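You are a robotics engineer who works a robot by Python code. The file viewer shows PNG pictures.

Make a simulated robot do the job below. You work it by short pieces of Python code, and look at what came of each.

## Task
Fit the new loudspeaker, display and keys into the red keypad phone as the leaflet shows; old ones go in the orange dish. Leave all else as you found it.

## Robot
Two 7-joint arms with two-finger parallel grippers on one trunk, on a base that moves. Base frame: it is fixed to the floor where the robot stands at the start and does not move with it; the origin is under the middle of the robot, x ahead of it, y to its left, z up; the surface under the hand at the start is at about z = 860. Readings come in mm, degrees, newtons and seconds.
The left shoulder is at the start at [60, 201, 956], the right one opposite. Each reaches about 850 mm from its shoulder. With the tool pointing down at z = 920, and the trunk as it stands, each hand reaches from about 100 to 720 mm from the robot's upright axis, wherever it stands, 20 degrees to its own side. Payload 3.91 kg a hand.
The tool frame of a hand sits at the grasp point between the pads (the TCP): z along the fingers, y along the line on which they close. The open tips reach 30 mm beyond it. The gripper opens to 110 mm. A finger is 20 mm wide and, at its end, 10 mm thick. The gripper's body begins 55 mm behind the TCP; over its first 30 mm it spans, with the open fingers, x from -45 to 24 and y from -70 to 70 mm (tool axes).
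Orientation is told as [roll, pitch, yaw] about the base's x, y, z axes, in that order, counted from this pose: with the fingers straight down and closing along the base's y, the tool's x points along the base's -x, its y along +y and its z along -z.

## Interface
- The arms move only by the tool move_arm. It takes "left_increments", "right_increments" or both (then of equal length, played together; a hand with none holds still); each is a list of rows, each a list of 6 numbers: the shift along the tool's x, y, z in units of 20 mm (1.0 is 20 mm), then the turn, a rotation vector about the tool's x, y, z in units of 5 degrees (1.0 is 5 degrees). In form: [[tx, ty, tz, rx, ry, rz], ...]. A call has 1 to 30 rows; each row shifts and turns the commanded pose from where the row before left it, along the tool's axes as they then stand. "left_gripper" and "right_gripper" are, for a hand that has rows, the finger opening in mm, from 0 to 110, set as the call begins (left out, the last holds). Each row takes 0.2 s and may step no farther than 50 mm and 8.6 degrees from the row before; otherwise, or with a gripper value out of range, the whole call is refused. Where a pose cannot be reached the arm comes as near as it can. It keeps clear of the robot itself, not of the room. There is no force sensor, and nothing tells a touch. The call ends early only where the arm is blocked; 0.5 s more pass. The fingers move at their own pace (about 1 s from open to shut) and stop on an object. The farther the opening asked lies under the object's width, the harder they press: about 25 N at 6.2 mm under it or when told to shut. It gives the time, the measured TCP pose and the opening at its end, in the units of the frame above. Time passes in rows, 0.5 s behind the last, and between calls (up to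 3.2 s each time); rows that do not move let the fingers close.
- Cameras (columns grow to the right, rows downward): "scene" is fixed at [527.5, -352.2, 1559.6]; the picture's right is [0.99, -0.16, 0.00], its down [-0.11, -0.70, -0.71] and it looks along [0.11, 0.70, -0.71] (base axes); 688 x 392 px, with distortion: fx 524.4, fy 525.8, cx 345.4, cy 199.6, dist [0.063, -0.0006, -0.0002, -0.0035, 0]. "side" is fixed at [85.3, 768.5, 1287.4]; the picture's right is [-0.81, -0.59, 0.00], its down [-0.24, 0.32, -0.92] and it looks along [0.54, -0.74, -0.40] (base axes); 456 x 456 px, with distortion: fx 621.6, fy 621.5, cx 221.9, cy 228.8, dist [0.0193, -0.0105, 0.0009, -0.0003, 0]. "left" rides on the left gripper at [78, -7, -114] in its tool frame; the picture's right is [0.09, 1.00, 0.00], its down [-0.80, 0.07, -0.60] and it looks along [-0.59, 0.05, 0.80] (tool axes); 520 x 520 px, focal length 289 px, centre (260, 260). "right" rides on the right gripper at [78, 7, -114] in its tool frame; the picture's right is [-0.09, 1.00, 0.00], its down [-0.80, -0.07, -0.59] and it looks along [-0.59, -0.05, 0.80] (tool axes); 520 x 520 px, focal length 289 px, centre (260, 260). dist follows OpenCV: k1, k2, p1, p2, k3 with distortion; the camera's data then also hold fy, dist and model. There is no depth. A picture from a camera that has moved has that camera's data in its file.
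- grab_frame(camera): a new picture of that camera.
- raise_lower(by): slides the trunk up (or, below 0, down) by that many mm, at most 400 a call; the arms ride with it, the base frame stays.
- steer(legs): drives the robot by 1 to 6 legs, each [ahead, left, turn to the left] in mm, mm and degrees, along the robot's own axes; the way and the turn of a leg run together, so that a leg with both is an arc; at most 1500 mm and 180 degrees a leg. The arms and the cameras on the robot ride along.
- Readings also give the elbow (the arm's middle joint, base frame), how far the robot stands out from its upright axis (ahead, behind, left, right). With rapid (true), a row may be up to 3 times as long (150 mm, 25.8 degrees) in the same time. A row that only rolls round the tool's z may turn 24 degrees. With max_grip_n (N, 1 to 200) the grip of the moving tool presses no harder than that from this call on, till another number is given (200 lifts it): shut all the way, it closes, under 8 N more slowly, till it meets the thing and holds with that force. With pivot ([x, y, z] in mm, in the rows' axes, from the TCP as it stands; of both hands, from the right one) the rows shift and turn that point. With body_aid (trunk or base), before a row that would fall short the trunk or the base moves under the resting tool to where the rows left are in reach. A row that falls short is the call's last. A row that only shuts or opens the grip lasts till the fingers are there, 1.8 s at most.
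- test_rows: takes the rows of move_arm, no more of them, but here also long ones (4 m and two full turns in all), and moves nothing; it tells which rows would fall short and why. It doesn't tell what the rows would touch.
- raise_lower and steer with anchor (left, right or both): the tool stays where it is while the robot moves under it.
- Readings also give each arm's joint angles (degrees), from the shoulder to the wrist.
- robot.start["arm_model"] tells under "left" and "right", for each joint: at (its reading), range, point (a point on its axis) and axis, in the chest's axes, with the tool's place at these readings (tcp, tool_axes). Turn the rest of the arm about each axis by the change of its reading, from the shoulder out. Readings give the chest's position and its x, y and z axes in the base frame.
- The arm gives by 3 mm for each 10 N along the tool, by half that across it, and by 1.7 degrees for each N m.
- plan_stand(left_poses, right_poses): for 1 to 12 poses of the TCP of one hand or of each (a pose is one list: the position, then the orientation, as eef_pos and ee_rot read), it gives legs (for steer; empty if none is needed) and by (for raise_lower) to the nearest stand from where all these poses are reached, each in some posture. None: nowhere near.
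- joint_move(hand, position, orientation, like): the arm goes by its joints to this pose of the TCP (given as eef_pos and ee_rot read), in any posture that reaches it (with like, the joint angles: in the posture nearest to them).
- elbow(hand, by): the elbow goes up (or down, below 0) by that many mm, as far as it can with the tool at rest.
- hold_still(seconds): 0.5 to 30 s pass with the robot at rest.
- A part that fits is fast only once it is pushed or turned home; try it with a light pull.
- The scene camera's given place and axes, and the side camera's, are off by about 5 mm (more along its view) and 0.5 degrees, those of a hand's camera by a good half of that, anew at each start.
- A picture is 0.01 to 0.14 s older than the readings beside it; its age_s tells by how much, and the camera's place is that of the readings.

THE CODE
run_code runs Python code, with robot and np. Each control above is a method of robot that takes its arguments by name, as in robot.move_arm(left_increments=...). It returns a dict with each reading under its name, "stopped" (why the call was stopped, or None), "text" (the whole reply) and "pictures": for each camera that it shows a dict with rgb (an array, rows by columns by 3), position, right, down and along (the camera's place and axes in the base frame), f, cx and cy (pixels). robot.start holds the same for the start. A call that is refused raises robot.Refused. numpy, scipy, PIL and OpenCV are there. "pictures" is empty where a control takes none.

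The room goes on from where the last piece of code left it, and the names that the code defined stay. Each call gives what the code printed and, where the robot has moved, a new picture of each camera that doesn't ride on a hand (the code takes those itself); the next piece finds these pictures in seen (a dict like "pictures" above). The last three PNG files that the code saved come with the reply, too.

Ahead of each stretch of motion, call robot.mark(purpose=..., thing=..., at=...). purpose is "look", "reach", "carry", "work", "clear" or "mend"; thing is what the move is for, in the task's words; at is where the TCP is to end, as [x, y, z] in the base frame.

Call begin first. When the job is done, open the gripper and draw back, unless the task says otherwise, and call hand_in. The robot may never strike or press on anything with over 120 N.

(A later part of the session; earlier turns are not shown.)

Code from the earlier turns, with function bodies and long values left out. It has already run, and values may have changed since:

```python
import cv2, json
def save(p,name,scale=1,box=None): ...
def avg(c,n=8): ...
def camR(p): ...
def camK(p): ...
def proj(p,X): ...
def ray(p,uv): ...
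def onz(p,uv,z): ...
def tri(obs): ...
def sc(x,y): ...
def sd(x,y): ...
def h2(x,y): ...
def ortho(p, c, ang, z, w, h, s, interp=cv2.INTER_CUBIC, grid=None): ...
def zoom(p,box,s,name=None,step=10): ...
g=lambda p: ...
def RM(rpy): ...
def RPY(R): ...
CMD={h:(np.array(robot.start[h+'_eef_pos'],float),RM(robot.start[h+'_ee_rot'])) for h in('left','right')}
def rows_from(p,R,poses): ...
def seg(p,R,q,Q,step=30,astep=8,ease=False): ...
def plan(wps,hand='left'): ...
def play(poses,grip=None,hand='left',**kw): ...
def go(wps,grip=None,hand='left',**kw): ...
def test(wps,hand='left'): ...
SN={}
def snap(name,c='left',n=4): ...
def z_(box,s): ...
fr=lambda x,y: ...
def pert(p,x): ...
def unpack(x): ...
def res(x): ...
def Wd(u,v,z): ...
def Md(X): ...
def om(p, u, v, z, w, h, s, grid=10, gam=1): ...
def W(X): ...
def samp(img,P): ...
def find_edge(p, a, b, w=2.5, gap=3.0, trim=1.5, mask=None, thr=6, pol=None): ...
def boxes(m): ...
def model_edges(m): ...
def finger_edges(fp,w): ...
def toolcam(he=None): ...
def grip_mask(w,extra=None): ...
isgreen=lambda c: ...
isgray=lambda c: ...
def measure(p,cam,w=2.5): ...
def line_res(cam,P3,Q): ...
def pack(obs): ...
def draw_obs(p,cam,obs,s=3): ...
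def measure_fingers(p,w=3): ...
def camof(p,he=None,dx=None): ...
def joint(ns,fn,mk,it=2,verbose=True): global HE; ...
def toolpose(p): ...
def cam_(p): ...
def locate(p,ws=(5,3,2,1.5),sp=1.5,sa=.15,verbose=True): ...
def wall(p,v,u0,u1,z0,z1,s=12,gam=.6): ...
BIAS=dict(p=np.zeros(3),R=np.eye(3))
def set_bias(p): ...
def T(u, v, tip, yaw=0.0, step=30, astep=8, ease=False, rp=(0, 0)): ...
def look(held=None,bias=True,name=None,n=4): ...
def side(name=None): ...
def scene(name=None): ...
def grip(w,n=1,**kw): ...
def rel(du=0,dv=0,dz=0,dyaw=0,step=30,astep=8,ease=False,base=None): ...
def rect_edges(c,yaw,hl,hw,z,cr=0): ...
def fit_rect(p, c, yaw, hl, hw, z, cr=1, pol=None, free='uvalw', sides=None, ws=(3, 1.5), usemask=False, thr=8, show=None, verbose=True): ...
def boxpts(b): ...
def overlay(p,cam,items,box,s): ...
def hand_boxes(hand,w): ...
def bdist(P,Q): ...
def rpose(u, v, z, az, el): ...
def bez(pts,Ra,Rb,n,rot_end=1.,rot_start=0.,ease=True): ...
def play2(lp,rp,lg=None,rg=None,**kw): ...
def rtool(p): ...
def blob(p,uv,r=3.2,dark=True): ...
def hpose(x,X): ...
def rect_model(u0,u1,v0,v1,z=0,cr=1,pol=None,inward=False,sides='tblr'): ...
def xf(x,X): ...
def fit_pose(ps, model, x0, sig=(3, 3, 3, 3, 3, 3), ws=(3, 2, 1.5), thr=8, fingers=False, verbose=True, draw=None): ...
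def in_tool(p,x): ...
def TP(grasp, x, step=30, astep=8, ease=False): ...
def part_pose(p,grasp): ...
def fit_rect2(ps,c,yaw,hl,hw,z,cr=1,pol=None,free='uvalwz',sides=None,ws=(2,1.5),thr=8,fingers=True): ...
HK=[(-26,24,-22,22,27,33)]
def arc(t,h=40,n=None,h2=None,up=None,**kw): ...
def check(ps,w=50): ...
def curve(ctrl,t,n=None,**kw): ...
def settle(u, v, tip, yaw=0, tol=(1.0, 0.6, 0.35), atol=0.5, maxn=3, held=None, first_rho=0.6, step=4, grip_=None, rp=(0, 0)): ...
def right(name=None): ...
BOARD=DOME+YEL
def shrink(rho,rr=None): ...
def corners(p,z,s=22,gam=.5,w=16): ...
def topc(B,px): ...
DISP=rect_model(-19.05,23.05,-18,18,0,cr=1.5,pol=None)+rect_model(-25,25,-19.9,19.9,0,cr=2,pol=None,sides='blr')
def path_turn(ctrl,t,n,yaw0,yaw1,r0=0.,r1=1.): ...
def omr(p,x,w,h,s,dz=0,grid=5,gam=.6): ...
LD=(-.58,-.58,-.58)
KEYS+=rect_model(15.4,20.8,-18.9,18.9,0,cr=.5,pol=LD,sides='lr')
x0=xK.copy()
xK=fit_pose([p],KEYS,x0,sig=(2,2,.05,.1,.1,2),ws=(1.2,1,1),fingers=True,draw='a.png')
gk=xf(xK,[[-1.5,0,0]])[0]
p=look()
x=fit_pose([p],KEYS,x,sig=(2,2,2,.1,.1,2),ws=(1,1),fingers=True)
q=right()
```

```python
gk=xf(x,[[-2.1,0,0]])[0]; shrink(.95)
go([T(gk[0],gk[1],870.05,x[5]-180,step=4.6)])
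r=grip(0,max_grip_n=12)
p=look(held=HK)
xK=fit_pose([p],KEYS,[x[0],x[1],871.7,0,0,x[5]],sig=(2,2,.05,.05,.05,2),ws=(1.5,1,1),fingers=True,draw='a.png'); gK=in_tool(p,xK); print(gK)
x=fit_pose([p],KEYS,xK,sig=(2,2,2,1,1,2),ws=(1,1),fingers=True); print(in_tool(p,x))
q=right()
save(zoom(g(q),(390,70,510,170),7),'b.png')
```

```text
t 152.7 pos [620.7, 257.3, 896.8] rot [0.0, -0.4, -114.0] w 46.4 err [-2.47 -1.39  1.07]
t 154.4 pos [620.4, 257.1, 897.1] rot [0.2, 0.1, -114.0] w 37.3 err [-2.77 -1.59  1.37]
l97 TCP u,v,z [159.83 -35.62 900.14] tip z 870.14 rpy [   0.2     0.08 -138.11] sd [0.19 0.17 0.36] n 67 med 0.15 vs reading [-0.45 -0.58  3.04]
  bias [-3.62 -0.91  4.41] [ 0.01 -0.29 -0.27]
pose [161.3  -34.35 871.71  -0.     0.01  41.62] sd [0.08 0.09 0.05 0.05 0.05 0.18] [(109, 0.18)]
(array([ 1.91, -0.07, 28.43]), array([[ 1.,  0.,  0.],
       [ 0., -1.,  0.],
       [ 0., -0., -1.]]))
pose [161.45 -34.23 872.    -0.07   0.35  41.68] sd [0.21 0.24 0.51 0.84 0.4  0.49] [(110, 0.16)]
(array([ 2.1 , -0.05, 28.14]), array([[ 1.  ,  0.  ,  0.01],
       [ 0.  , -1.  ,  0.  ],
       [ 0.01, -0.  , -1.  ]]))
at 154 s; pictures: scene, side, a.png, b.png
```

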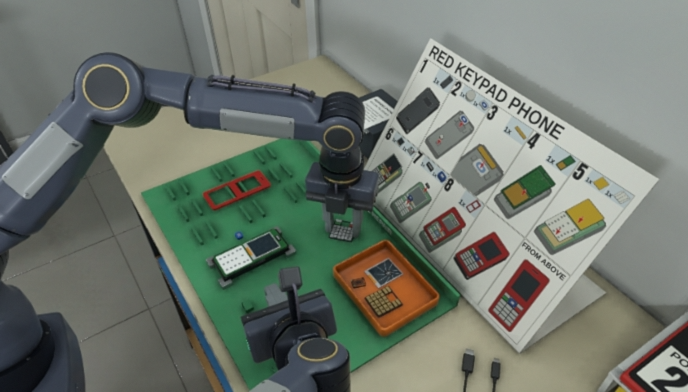

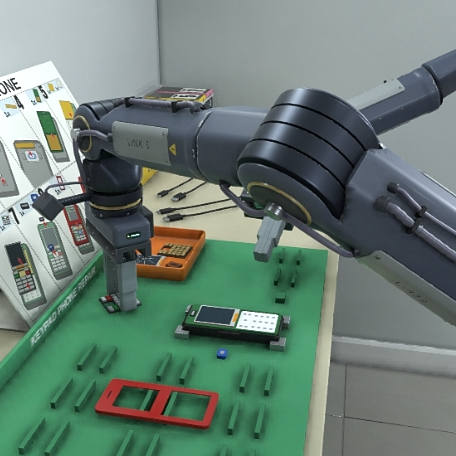

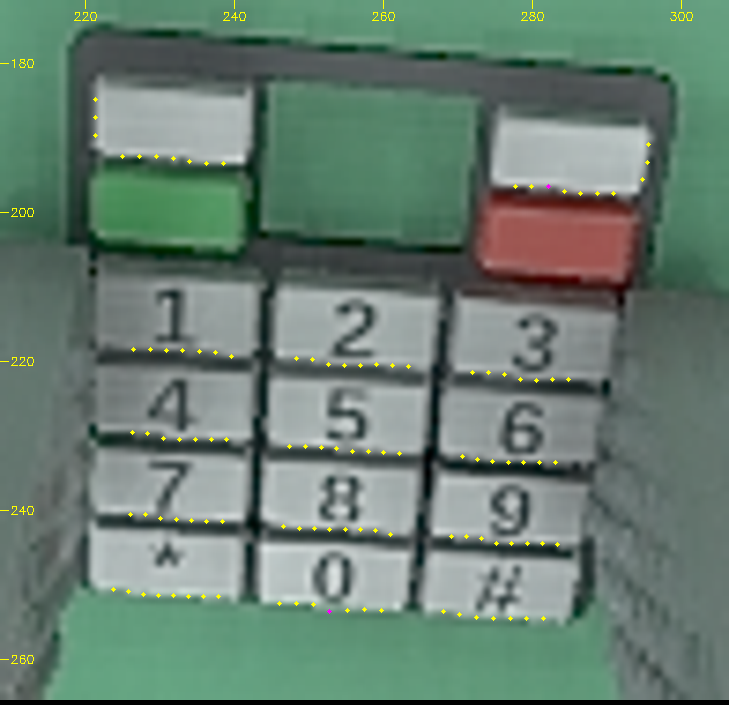

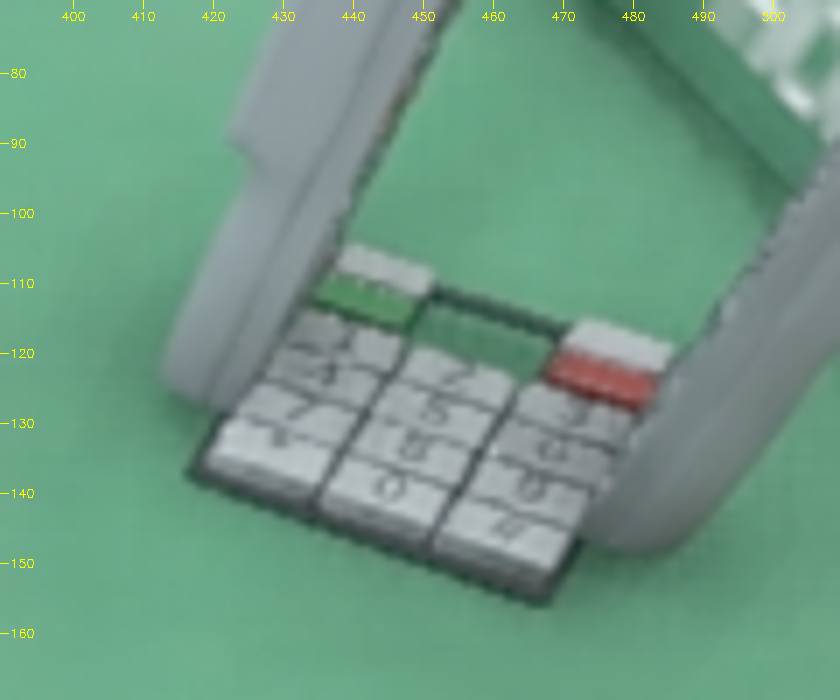

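```python
gK=(np.array([1.97,-.06,28.35]),gK[1])
robot.mark(purpose='carry',thing='new keys',at=W([-31.8,.6,916.8]).tolist())
BM=np.array([-3.2,-.6,2.9]); shrink(0.)
tgt=TP(gK,[-29.8,.6,892,0,0,0])
ps=path_turn([(159.8,-35.6,895),(150,-34,925),(-31.8,.6,930),(-31.8,.6,903)],tgt,16,-138.1,-180,.1,.85)
print([np.round(Md(a+BIAS['p'])-[0,0,30],0) for a,b in ps])
if check(ps,38):
    play(ps)
    p=look(held=HK); q=right(); x0=part_pose(p,gK); print(x0)
    x=fit_pose([p],KEYS,x0,sig=(1,1,.05,.1,.1,1),ws=(1.5,1,1),fingers=True)
    save(zoom(g(p),(190,100,330,300),4.5),'a.png')
    save(zoom(g(q),(160,80,360,200),5),'b.png')
```

```text
[array([160., -35., 873.]), array([159., -35., 878.]), array([156., -35., 885.]), array([149., -33., 893.]), array([135., -31., 901.]), array([115., -27., 908.]), array([ 90., -22., 913.]), array([ 61., -17., 916.]), array([ 32., -12., 916.]), array([  8.,  -7., 914.]), array([-11.,  -3., 910.]), array([-23.,  -1., 905.]), array([-29.,   0., 900.]), array([-31.,   1., 895.]), array([-32.,   1., 892.]), array([-32.,   1., 890.])]
gap to right hand 67; every row is in reach
t 158.0 pos [431.0, 213.0, 920.2] rot [0.2, 0.1, -155.4] w 37.3 err [-2.05 -0.57  2.75]
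l98 TCP u,v,z [-32.28   0.99 921.71] tip z 891.71 rpy [   0.28    0.24 -179.59] sd [0.07 0.05 0.07] n 246 med 0.16 vs reading [-1.57 -0.55  1.51]
  bias [-3.67 -0.24  4.26] [-0.02 -0.16 -0.08]
[-30.2    0.93 893.36  -0.07  -0.14   0.14]
pose [-30.19   0.87 893.37  -0.08  -0.11   0.15] sd [0.04 0.12 0.05 0.1  0.09 0.18] [(107, 0.18)]
at 158 s; pictures: scene, side, a.png, b.png
```

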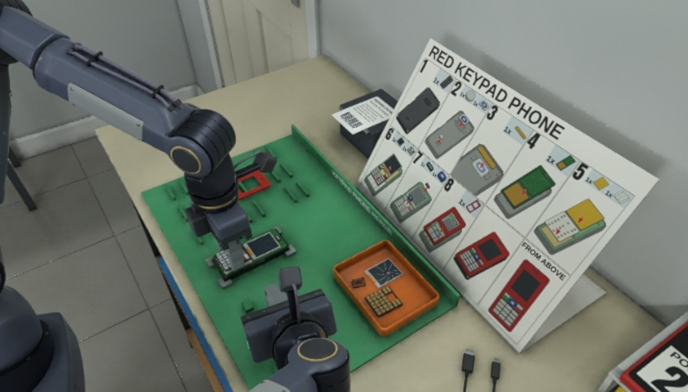

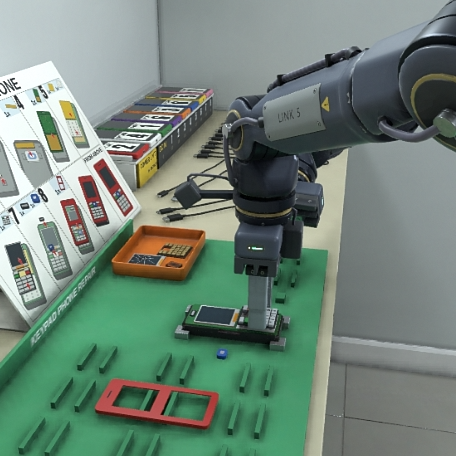

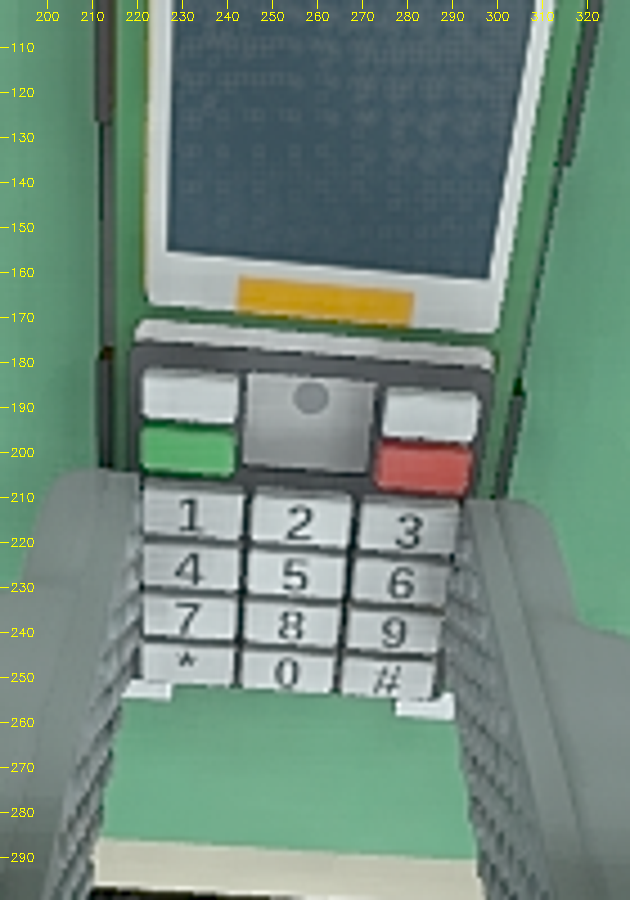

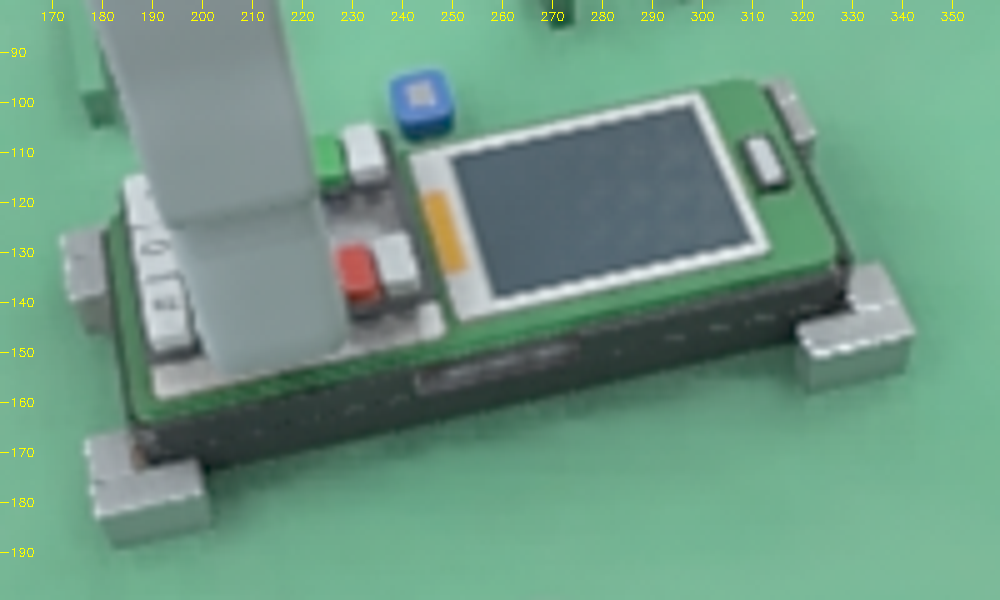

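```python
shrink(.7)
go([TP(gK,[-29.85,.62,889.5,0,0,0],step=2.2)])
p=look(held=HK); q=right(); x0=part_pose(p,gK); print(x0)
save(np.hstack([omr(SN['l95'],[161.47,-35.1,871.7,0,0,41.78],52,56,11,dz=-3.1),omr(SN['l70'],[161.47,-35.1,871.7,0,0,41.78],52,56,11,dz=-3.1)]),'a.png')
save(zoom(g(q),(160,90,280,180),8),'b.png')
save(zoom(g(p),(200,140,320,270),7),'c.png')
```

```text
t 158.7 pos [429.9, 211.5, 915.3] rot [0.2, 0.0, -155.4] w 37.3 err [-3.5  -1.97  1.3 ]
l99 TCP u,v,z [-31.77   0.64 917.56] tip z 887.56 rpy [   0.24    0.27 -179.61] sd [0.07 0.05 0.07] n 229 med 0.16 vs reading [0.57 0.02 2.26]
  bias [-3.43 -0.36  3.56] [-0.02 -0.26 -0.04]
[-29.66   0.59 889.22  -0.04  -0.18   0.12]
at 159 s; pictures: scene, side, a.png, b.png, c.png
```

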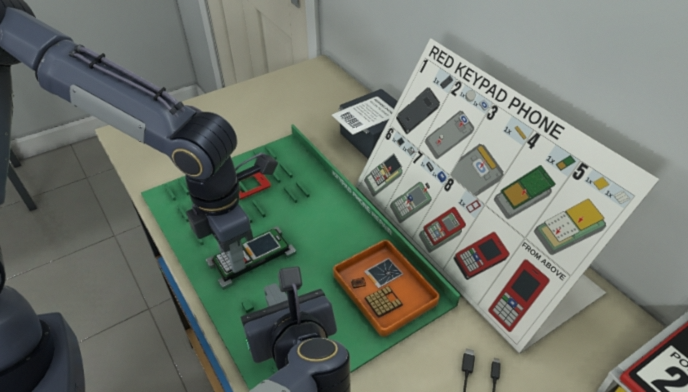

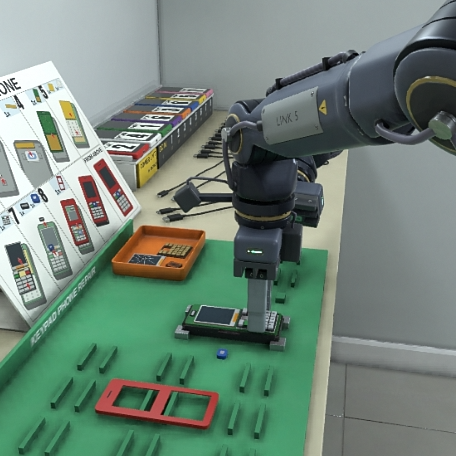

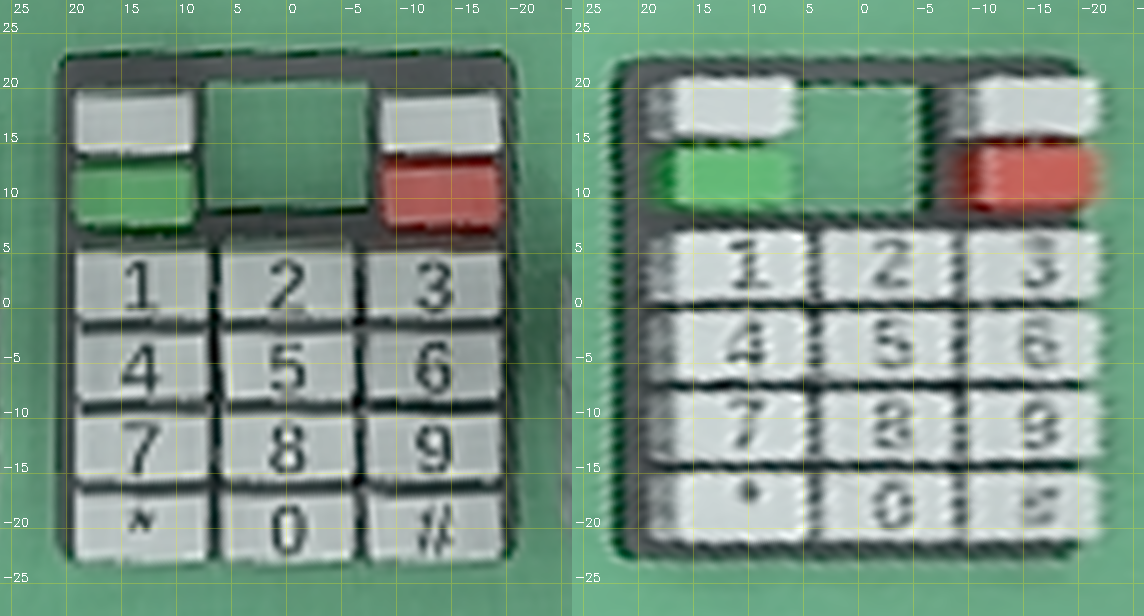

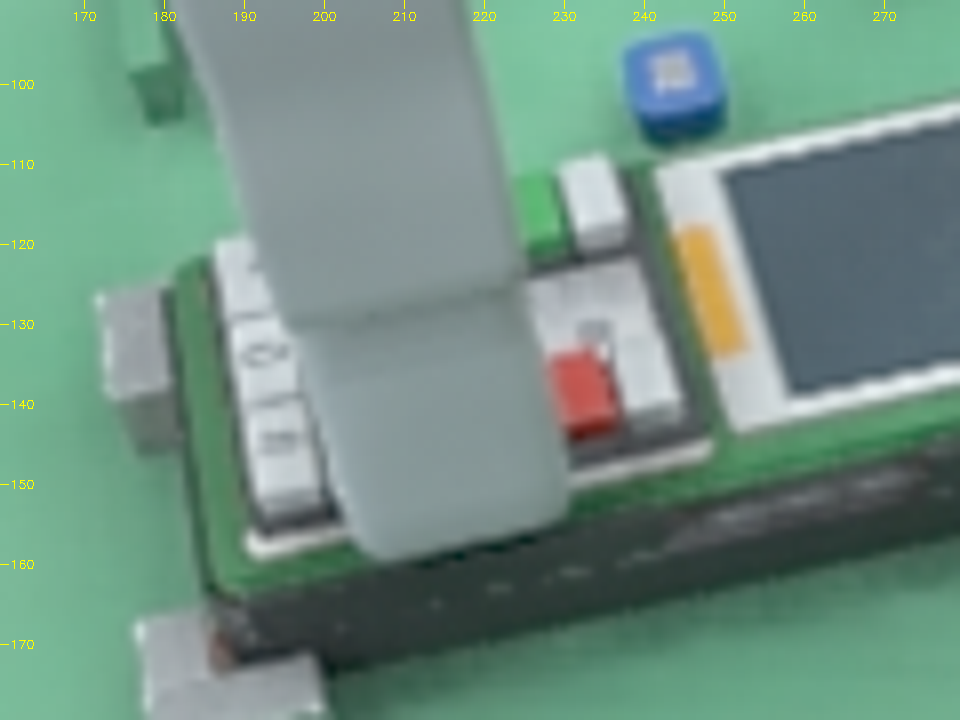

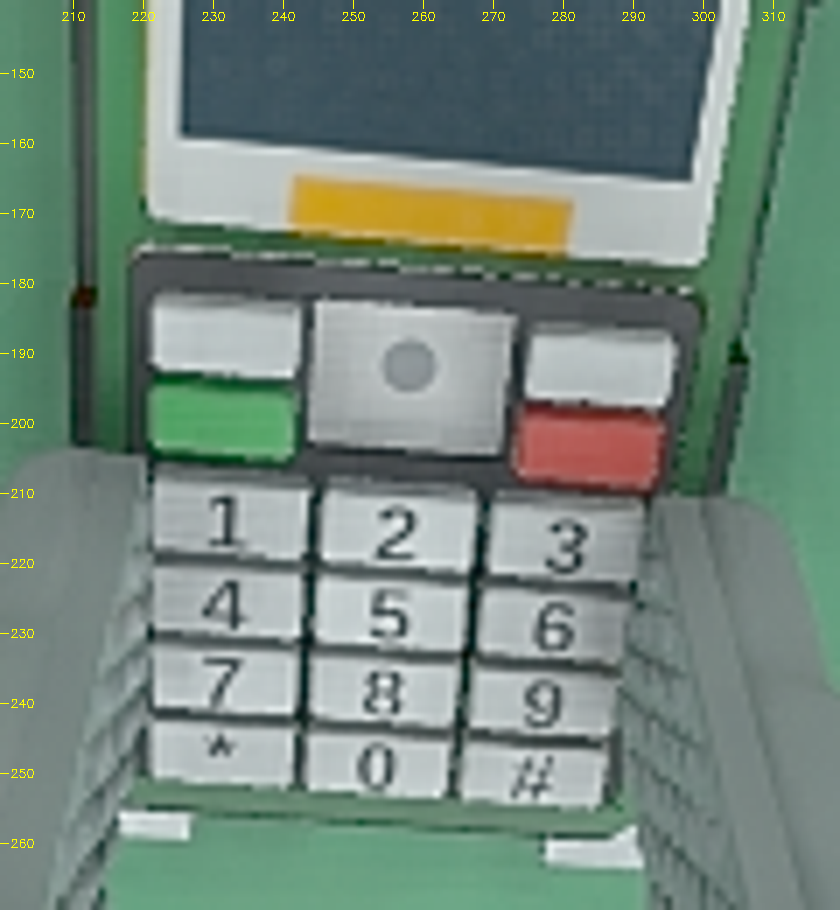

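```python
shrink(.9)
go([TP(gK,[-29.7,.62,888.3,0,0,0],step=2.2)])
p=look(held=HK,bias=False); q=right(); x0=part_pose(p,gK); print(x0)
x=fit_pose([p],KEYS,x0,sig=(1,1,.05,.1,.1,1),ws=(1.5,1,1),fingers=True)
save(zoom(g(q),(160,90,280,180),8),'b.png')
save(zoom(g(p),(200,140,320,270),7),'c.png')
```

```text
t 159.2 pos [431.1, 210.4, 914.6] rot [0.2, 0.1, -155.8] w 37.3 err [-2.31 -3.11  1.45]
l100 TCP u,v,z [-31.84   0.35 916.8 ] tip z 886.80 rpy [  0.26   0.2  179.97] sd [0.07 0.05 0.07] n 231 med 0.17 vs reading [-0.16  1.22  2.2 ]
[-29.78   0.28 888.46  -0.06  -0.11  -0.3 ]
pose [-29.77   0.21 888.47  -0.06  -0.07  -0.26] sd [0.04 0.11 0.05 0.1  0.09 0.18] [(108, 0.18)]
at 159 s; pictures: scene, side, b.png, c.png
```

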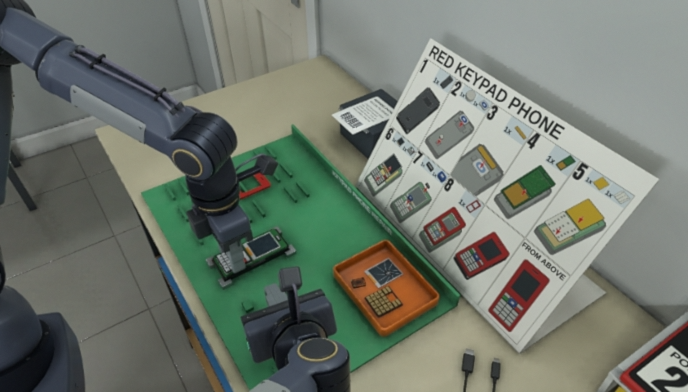

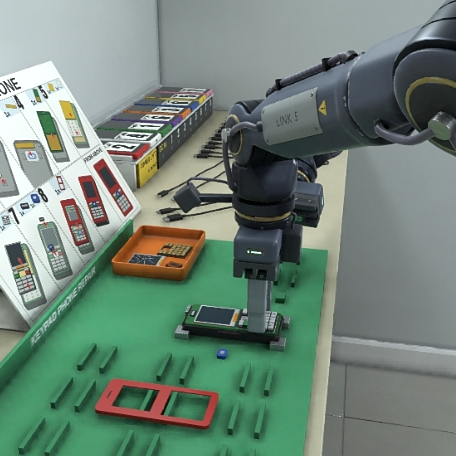

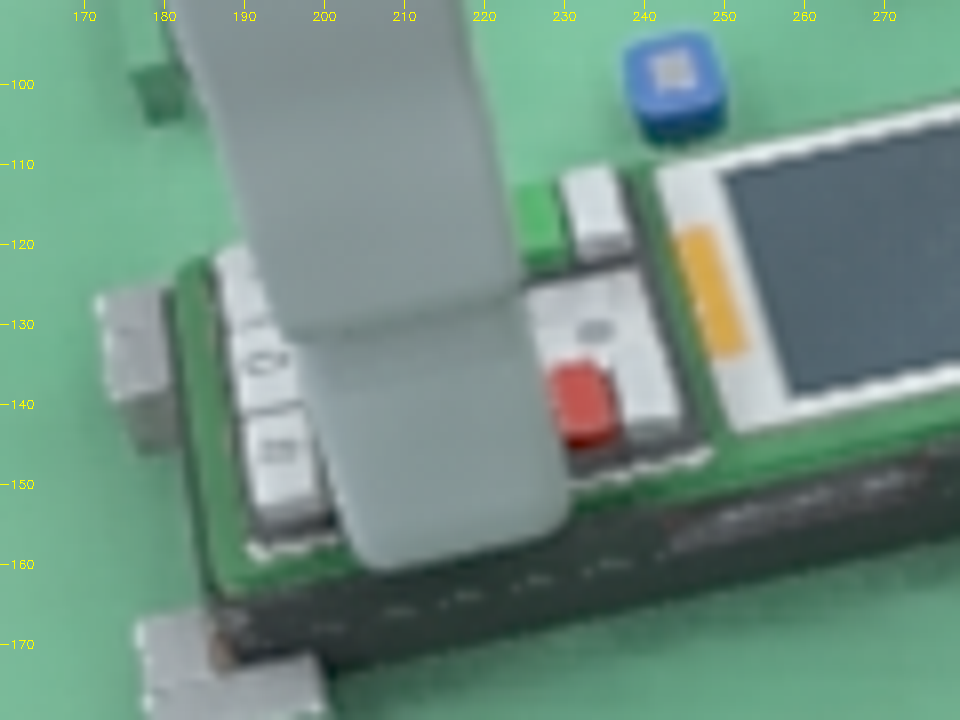

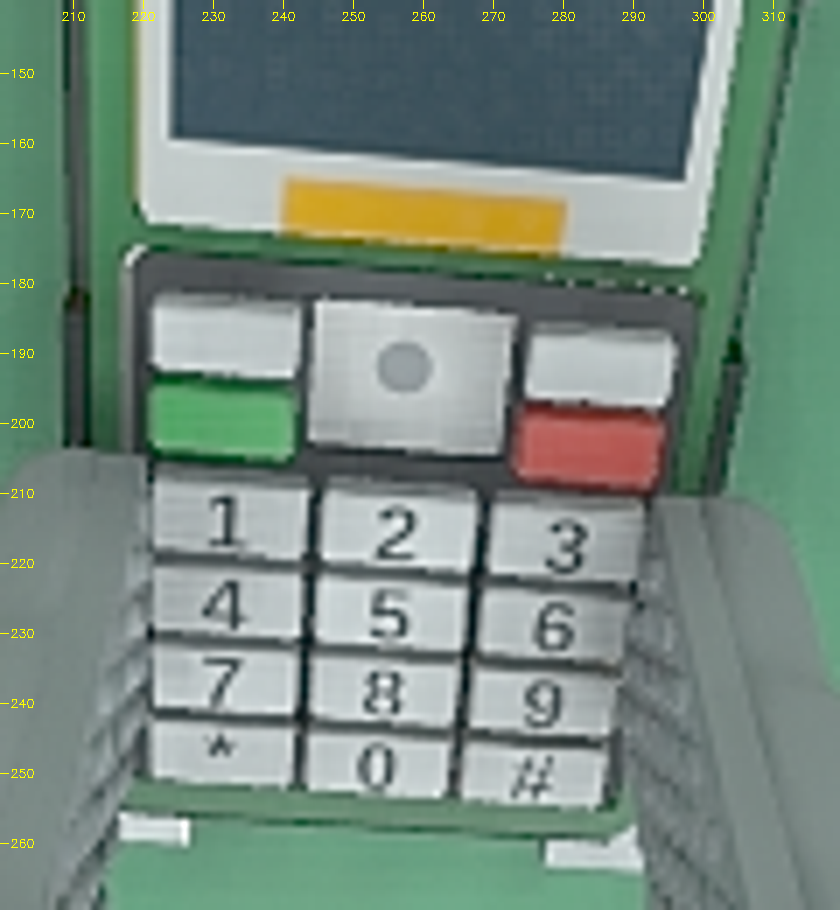

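```python
robot.mark(purpose='clear',thing='new keys',at=W([-31.8,.4,930]).tolist())
grip(44)
a=CMD['left']; play([(a[0]+[0,0,4],a[1]),(a[0]+[0,0,13],a[1])])
p=look(); q=right()
xKs=fit_pose([p],KEYS,[-29.78,.25,888.3,0,0,-.3],sig=(1,1,.05,.1,.1,1),ws=(1.5,1,1),fingers=True)
xKs2=fit_pose([p,q],KEYS,xKs,sig=(1,1,1,1,1,1),ws=(1,1),fingers=True)
save(zoom(g(q),(160,80,280,180),8),'b.png')
save(om(cam_(p),-10,20,884.5,110,100,9,gam=.6),'a.png')
save(np.hstack([om(cam_(p),2.5,56,872,26,26,22,grid=2,gam=.6),om(cam_(SN['l79']),2.5,56,872,26,26,22,grid=2,gam=.6)]),'c.png')
```

```text
t 160.5 pos [429.9, 212.6, 914.3] rot [0.2, -0.1, -155.9] w 47.6 err [-3.51 -0.91  1.15]
t 161.4 pos [430.5, 209.3, 927.1] rot [0.1, -0.1, -155.9] w 44.2 err [-2.91 -4.21  0.95]
l101 TCP u,v,z [-32.54  -0.59 929.57] tip z 899.57 rpy [  0.21  -0.03 179.9 ] sd [0.09 0.06 0.08] n 241 med 0.16 vs reading [0.13 1.05 2.47]
  bias [-4.23 -1.62  3.42] [-0.   -0.03 -0.5 ]
pose [-29.43   0.59 888.29   0.01  -0.04  -0.18] sd [0.04 0.05 0.05 0.1  0.1  0.14] [(132, 0.16)]
pose [-29.42   0.57 888.4    0.19  -0.85  -0.24] sd [0.07 0.05 0.13 0.33 0.27 0.16] [(132, 0.16), (24, 0.1)]
at 161 s; pictures: scene, side, b.png, a.png, c.png
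```

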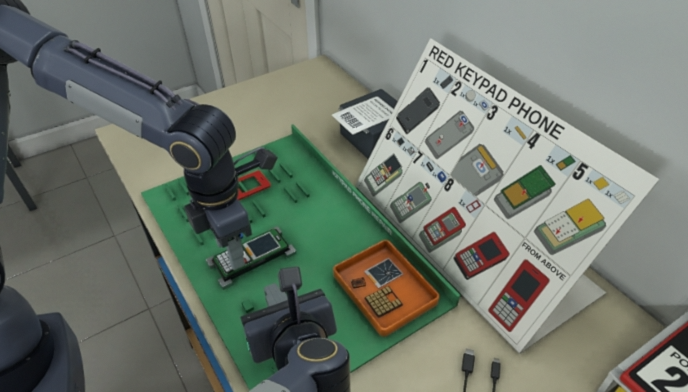

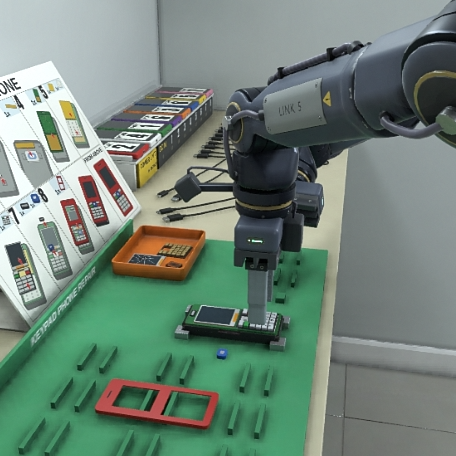

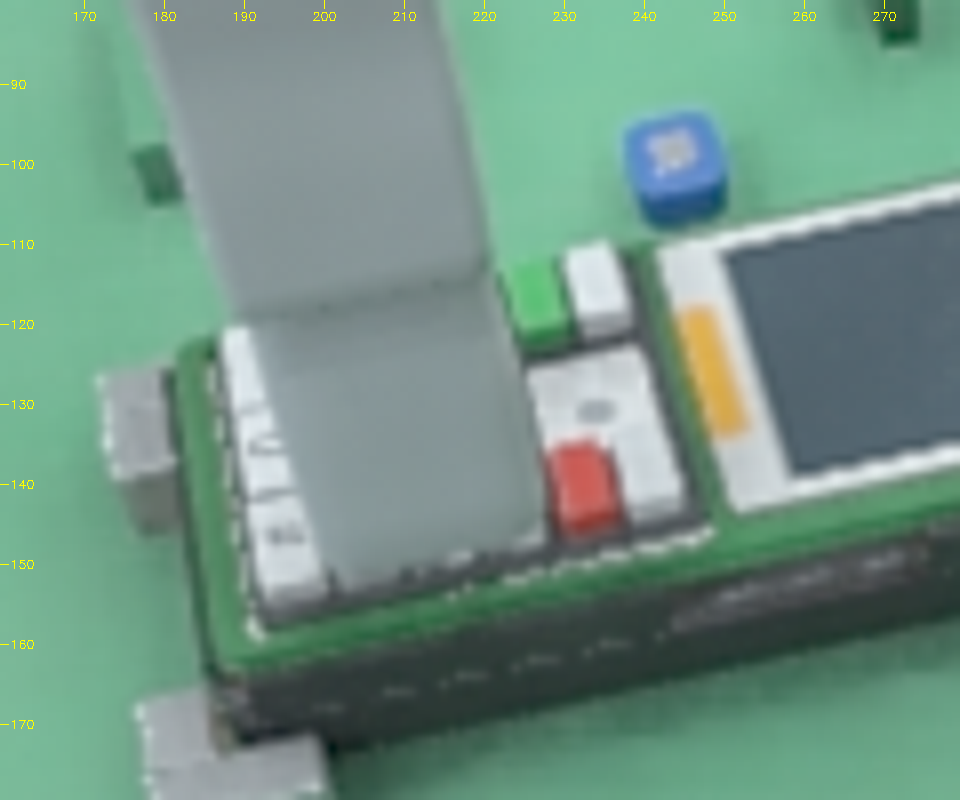

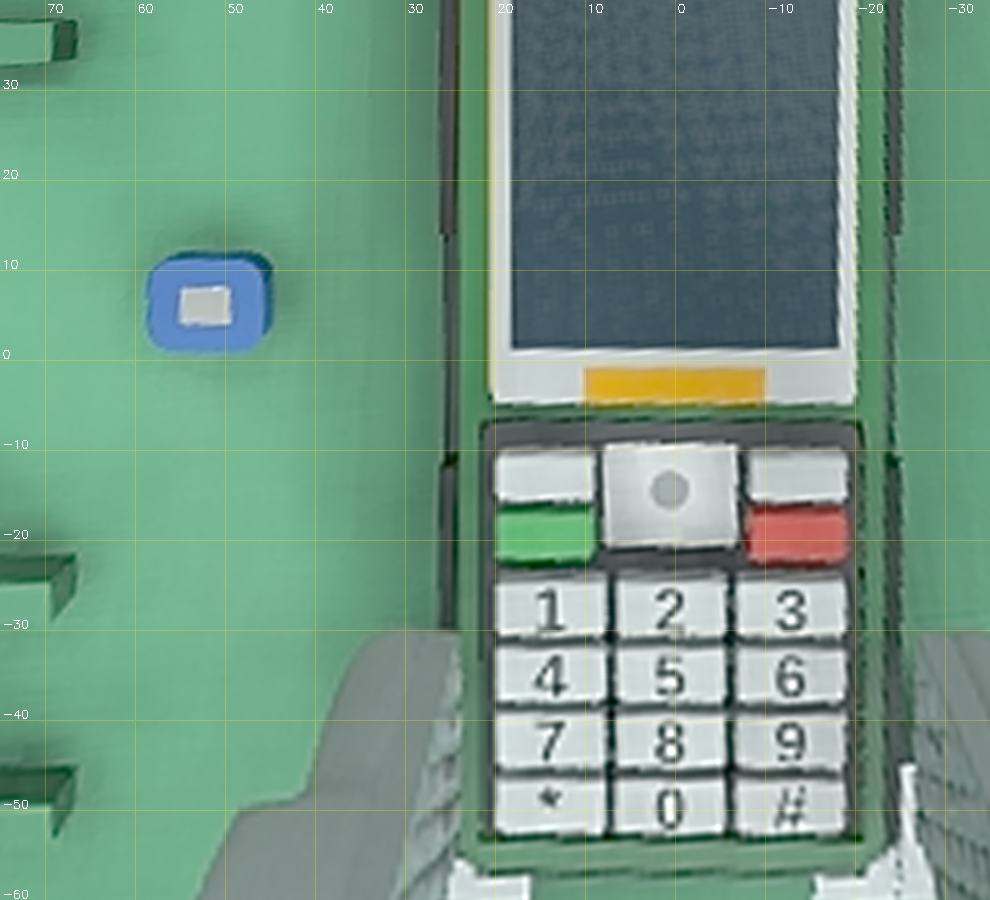

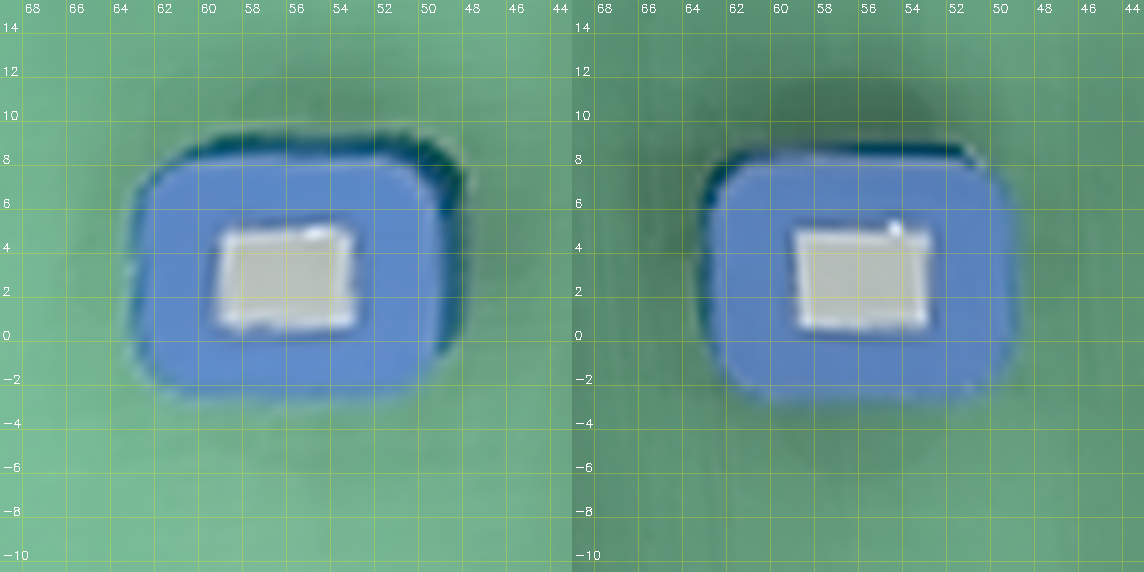

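```python
robot.mark(purpose='reach',thing='blue centre key',at=W([2.85,56,901]).tolist())
BM=np.array([-3.5,-.8,3.4]); shrink(.2)
ps=curve([(-25,15,905),(2.85,56,905),(2.85,56,888)],T(2.85,56,874.5,-180),8)
print([np.round(Md(a+BIAS['p'])-[0,0,30],0) for a,b in ps])
play(ps,grip=21)
p=look()
BLUE=rect_model(-5.55,5.55,-7,7,0,cr=3,pol=None,sides='b')+rect_model(-2.2,2.2,-3,3,0,cr=.3,pol=(-.8,-.5,0))
xU=fit_pose([p,SN['l101'],SN['l79']],BLUE,[2.85,56,872,0,0,0],sig=(1,1,.5,.1,.1,2),ws=(1.5,1,1),fingers=True,draw='a.png')
save(om(cam_(p),2.5,56,872,36,26,22,grid=2,gam=.6),'b.png')
```

```text
[array([-29.,   5., 901.]), array([-23.,  15., 902.]), array([-15.,  29., 902.]), array([ -6.,  42., 899.]), array([ -0.,  51., 892.]), array([  2.,  55., 885.]), array([  3.,  56., 878.]), array([  3.,  56., 874.])]
t 163.3 pos [438.5, 276.0, 904.4] rot [0.3, 0.1, -155.8] w 23.4 err [-4.01 -2.76  3.3 ]
l102 TCP u,v,z [  2.49  56.69 904.76] tip z 874.76 rpy [  0.33   0.17 179.86] sd [0.03 0.05 0.07] n 330 med 0.14 vs reading [0.78 0.62 0.36]
  bias [-4.01 -0.28  3.66] [-0.28 -0.19 -0.39]
pose [  2.94  55.91 872.33   0.    -0.     0.31] sd [0.07 0.07 0.21 0.1  0.1  1.1 ] [(18, 0.22), (20, 0.16), (24, 0.18)]
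at 163 s; pictures: scene, side, b.png
```

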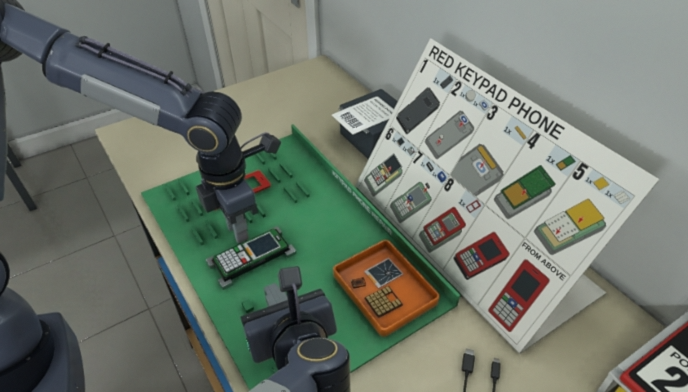

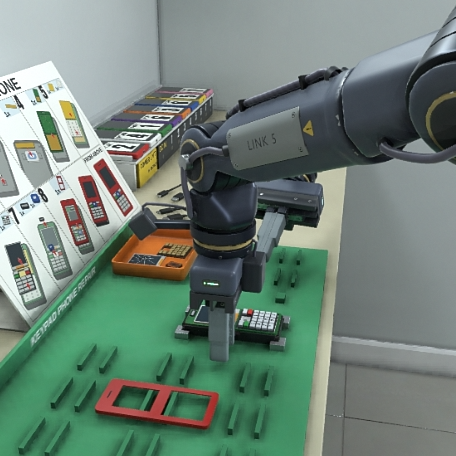

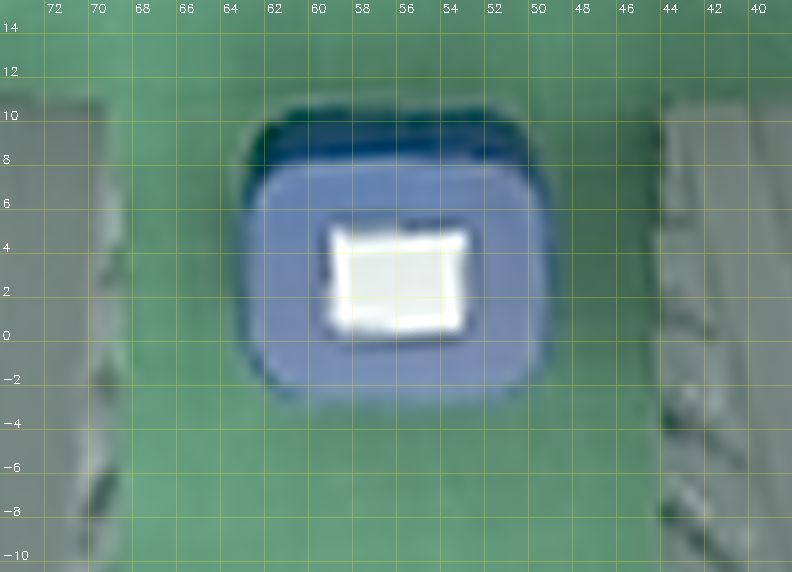

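```python
shrink(.75)
go([T(2.9,55.95,871.0,-180,step=2)])
p=look()
```

```text
t 164.4 pos [439.6, 276.0, 900.3] rot [-0.1, -0.2, -155.8] w 21.2 err [-3.42 -2.32  2.9 ]
l103 TCP u,v,z [  3.07  55.09 901.23] tip z 871.23 rpy [ -0.09  -0.1  179.9 ] sd [0.03 0.05 0.06] n 337 med 0.16 vs reading [ 0.36 -0.53  0.93]
  bias [-3.71 -1.26  3.83] [-0.01  0.   -0.4 ]
at 164 s; pictures: scene, side
```

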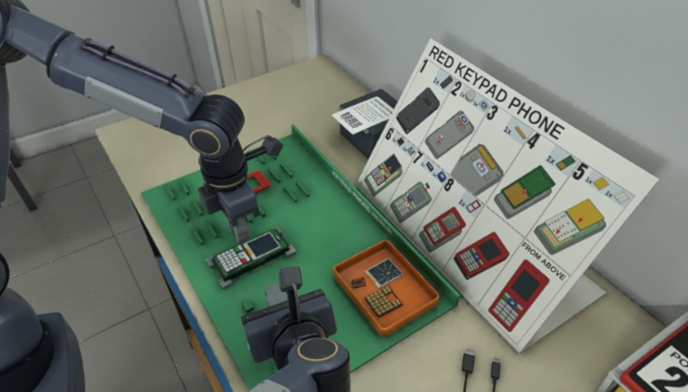

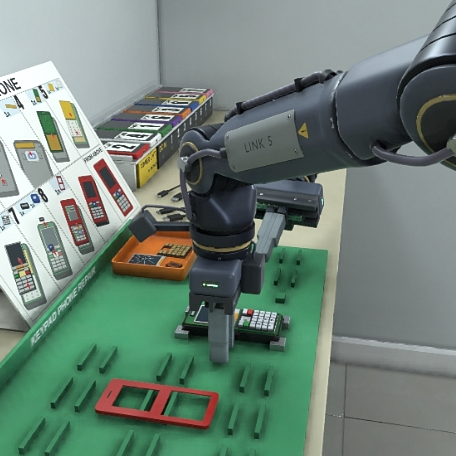

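```python
shrink(.9)
go([T(2.9,55.95,870.9,-180,step=2)])
p=look()
if 870.5<p['m'][0][2]-30<871.25:
    r=grip(0,max_grip_n=9)
    p=look(); q=right()
    xU=fit_pose([p],BLUE,[2.9,p['m'][0][1],872.2,0,0,0],sig=(1,1,.02,.1,.1,2),ws=(1.5,1,1),fingers=True)
    save(om(cam_(p),2.5,56,872,36,26,22,grid=2,gam=.6),'b.png')
```

```text
t 165.0 pos [439.1, 277.4, 900.1] rot [-0.1, -0.2, -155.9] w 21.2 err [-3.41 -1.58  2.99]
l104 TCP u,v,z [  3.33  55.81 900.63] tip z 870.63 rpy [ -0.07  -0.07 179.86] sd [0.03 0.05 0.07] n 335 med 0.15 vs reading [ 0.5  -1.3   0.53]
  bias [-3.26 -1.36  3.51] [ 0.08  0.06 -0.45]
t 166.2 pos [440.2, 277.6, 899.6] rot [0.2, 0.0, -155.7] w 13.4 err [-2.31 -1.38  2.49]
l105 TCP u,v,z [  2.67  56.07 901.07] tip z 871.07 rpy [  0.2    0.07 179.9 ] sd [0.03 0.05 0.06] n 346 med 0.16 vs reading [-1.25 -0.77  1.47]
  bias [-3.92 -1.09  3.95] [-0.18 -0.08 -0.42]
pose [  1.98  55.98 872.2   -0.    -0.    -0.48] sd [0.11 0.15 0.02 0.1  0.1  1.74] [(18, 0.21)]
at 166 s; pictures: scene, side, b.png
```

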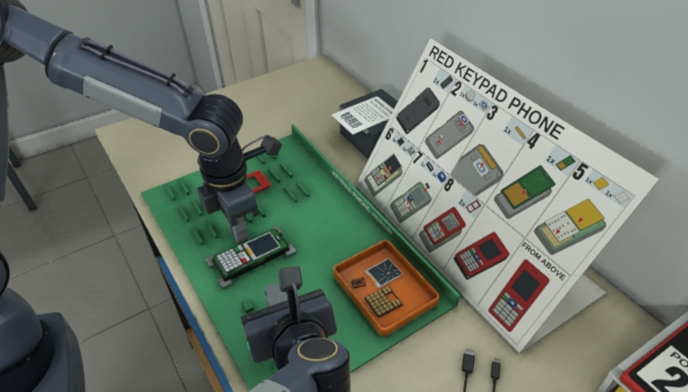

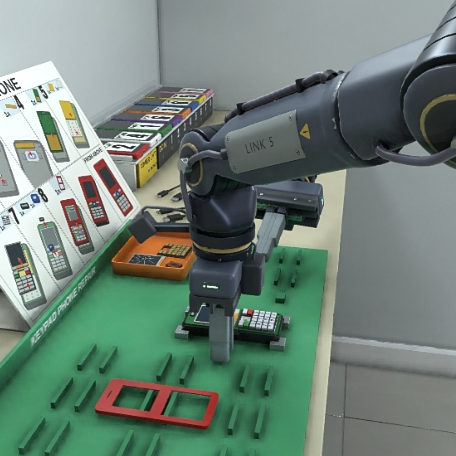

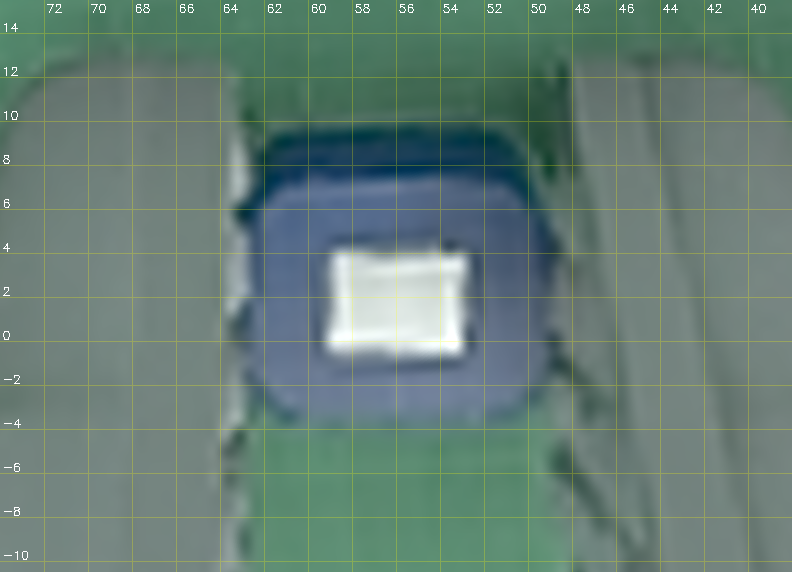

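```python
xU=fit_pose([p],BLUE,[2.2,p['m'][0][1],872.55,0,0,0],sig=(1,1,.02,.1,.1,.2),ws=(1.5,1,1),fingers=True)
gU=in_tool(p,xU); gU=(gU[0]+[0,0,.15],gU[1]); print(gU)
robot.mark(purpose='carry',thing='blue centre key',at=W([-14.5,.55,918.6]).tolist())
BM=np.array([-3.6,-.8,3.6]); shrink(.2)
ps=curve([(2.7,56,895),(2.7,50,908),(-14.5,.55,910),(-14.5,.55,900)],TP(gU,[-15,.55,893.6,0,0,0]),10)
print([np.round(Md(a+BIAS['p'])-[0,0,30],0) for a,b in ps])
play(ps)
p=look(); q=right(); x0=part_pose(p,gU); print(x0)
x=fit_pose([p],BLUE,x0+[0,0,.15,0,0,0],sig=(1,1,.02,.1,.1,1),ws=(1.5,1,1),fingers=True)
save(zoom(g(q),(190,90,280,170),10),'a.png')
save(np.hstack([om(cam_(p),-15,0,x0[2],30,26,20,grid=2,gam=.6),om(cam_(SN['l101']),-15,0,885.3,30,26,20,grid=2,gam=.6)]),'b.png')
```

```text
pose [  2.18  55.97 872.55  -0.    -0.    -0.01] sd [0.12 0.13 0.02 0.1  0.1  0.2 ] [(18, 0.23)]
(array([-0.52,  0.01, 28.67]), array([[ 1., -0.,  0.],
       [-0., -1.,  0.],
       [ 0., -0., -1.]]))
[array([  3.,  56., 877.]), array([  2.,  54., 885.]), array([  1.,  49., 894.]), array([ -2.,  39., 900.]), array([ -6.,  26., 904.]), array([-10.,  14., 904.]), array([-13.,   6., 901.]), array([-14.,   2., 898.]), array([-14.,   1., 894.]), array([-15.,   1., 892.])]
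t 168.6 pos [446.0, 220.9, 921.2] rot [0.2, 0.0, -155.7] w 13.4 err [-3.17 -0.14  2.6 ]
l106 TCP u,v,z [-14.91   1.66 922.2 ] tip z 892.20 rpy [  0.17   0.07 179.9 ] sd [0.06 0.05 0.07] n 328 med 0.17 vs reading [-1.11 -1.01  1.  ]
  bias [-4.06  0.15  3.6 ] [ 0.05 -0.03 -0.25]
[-15.39   1.57 893.53   0.03  -0.01  -0.01]
pose [-15.53   1.55 893.68   0.03  -0.01  -0.24] sd [0.1  0.15 0.02 0.1  0.1  0.96] [(17, 0.18)]
at 169 s; pictures: scene, side, a.png, b.png
```

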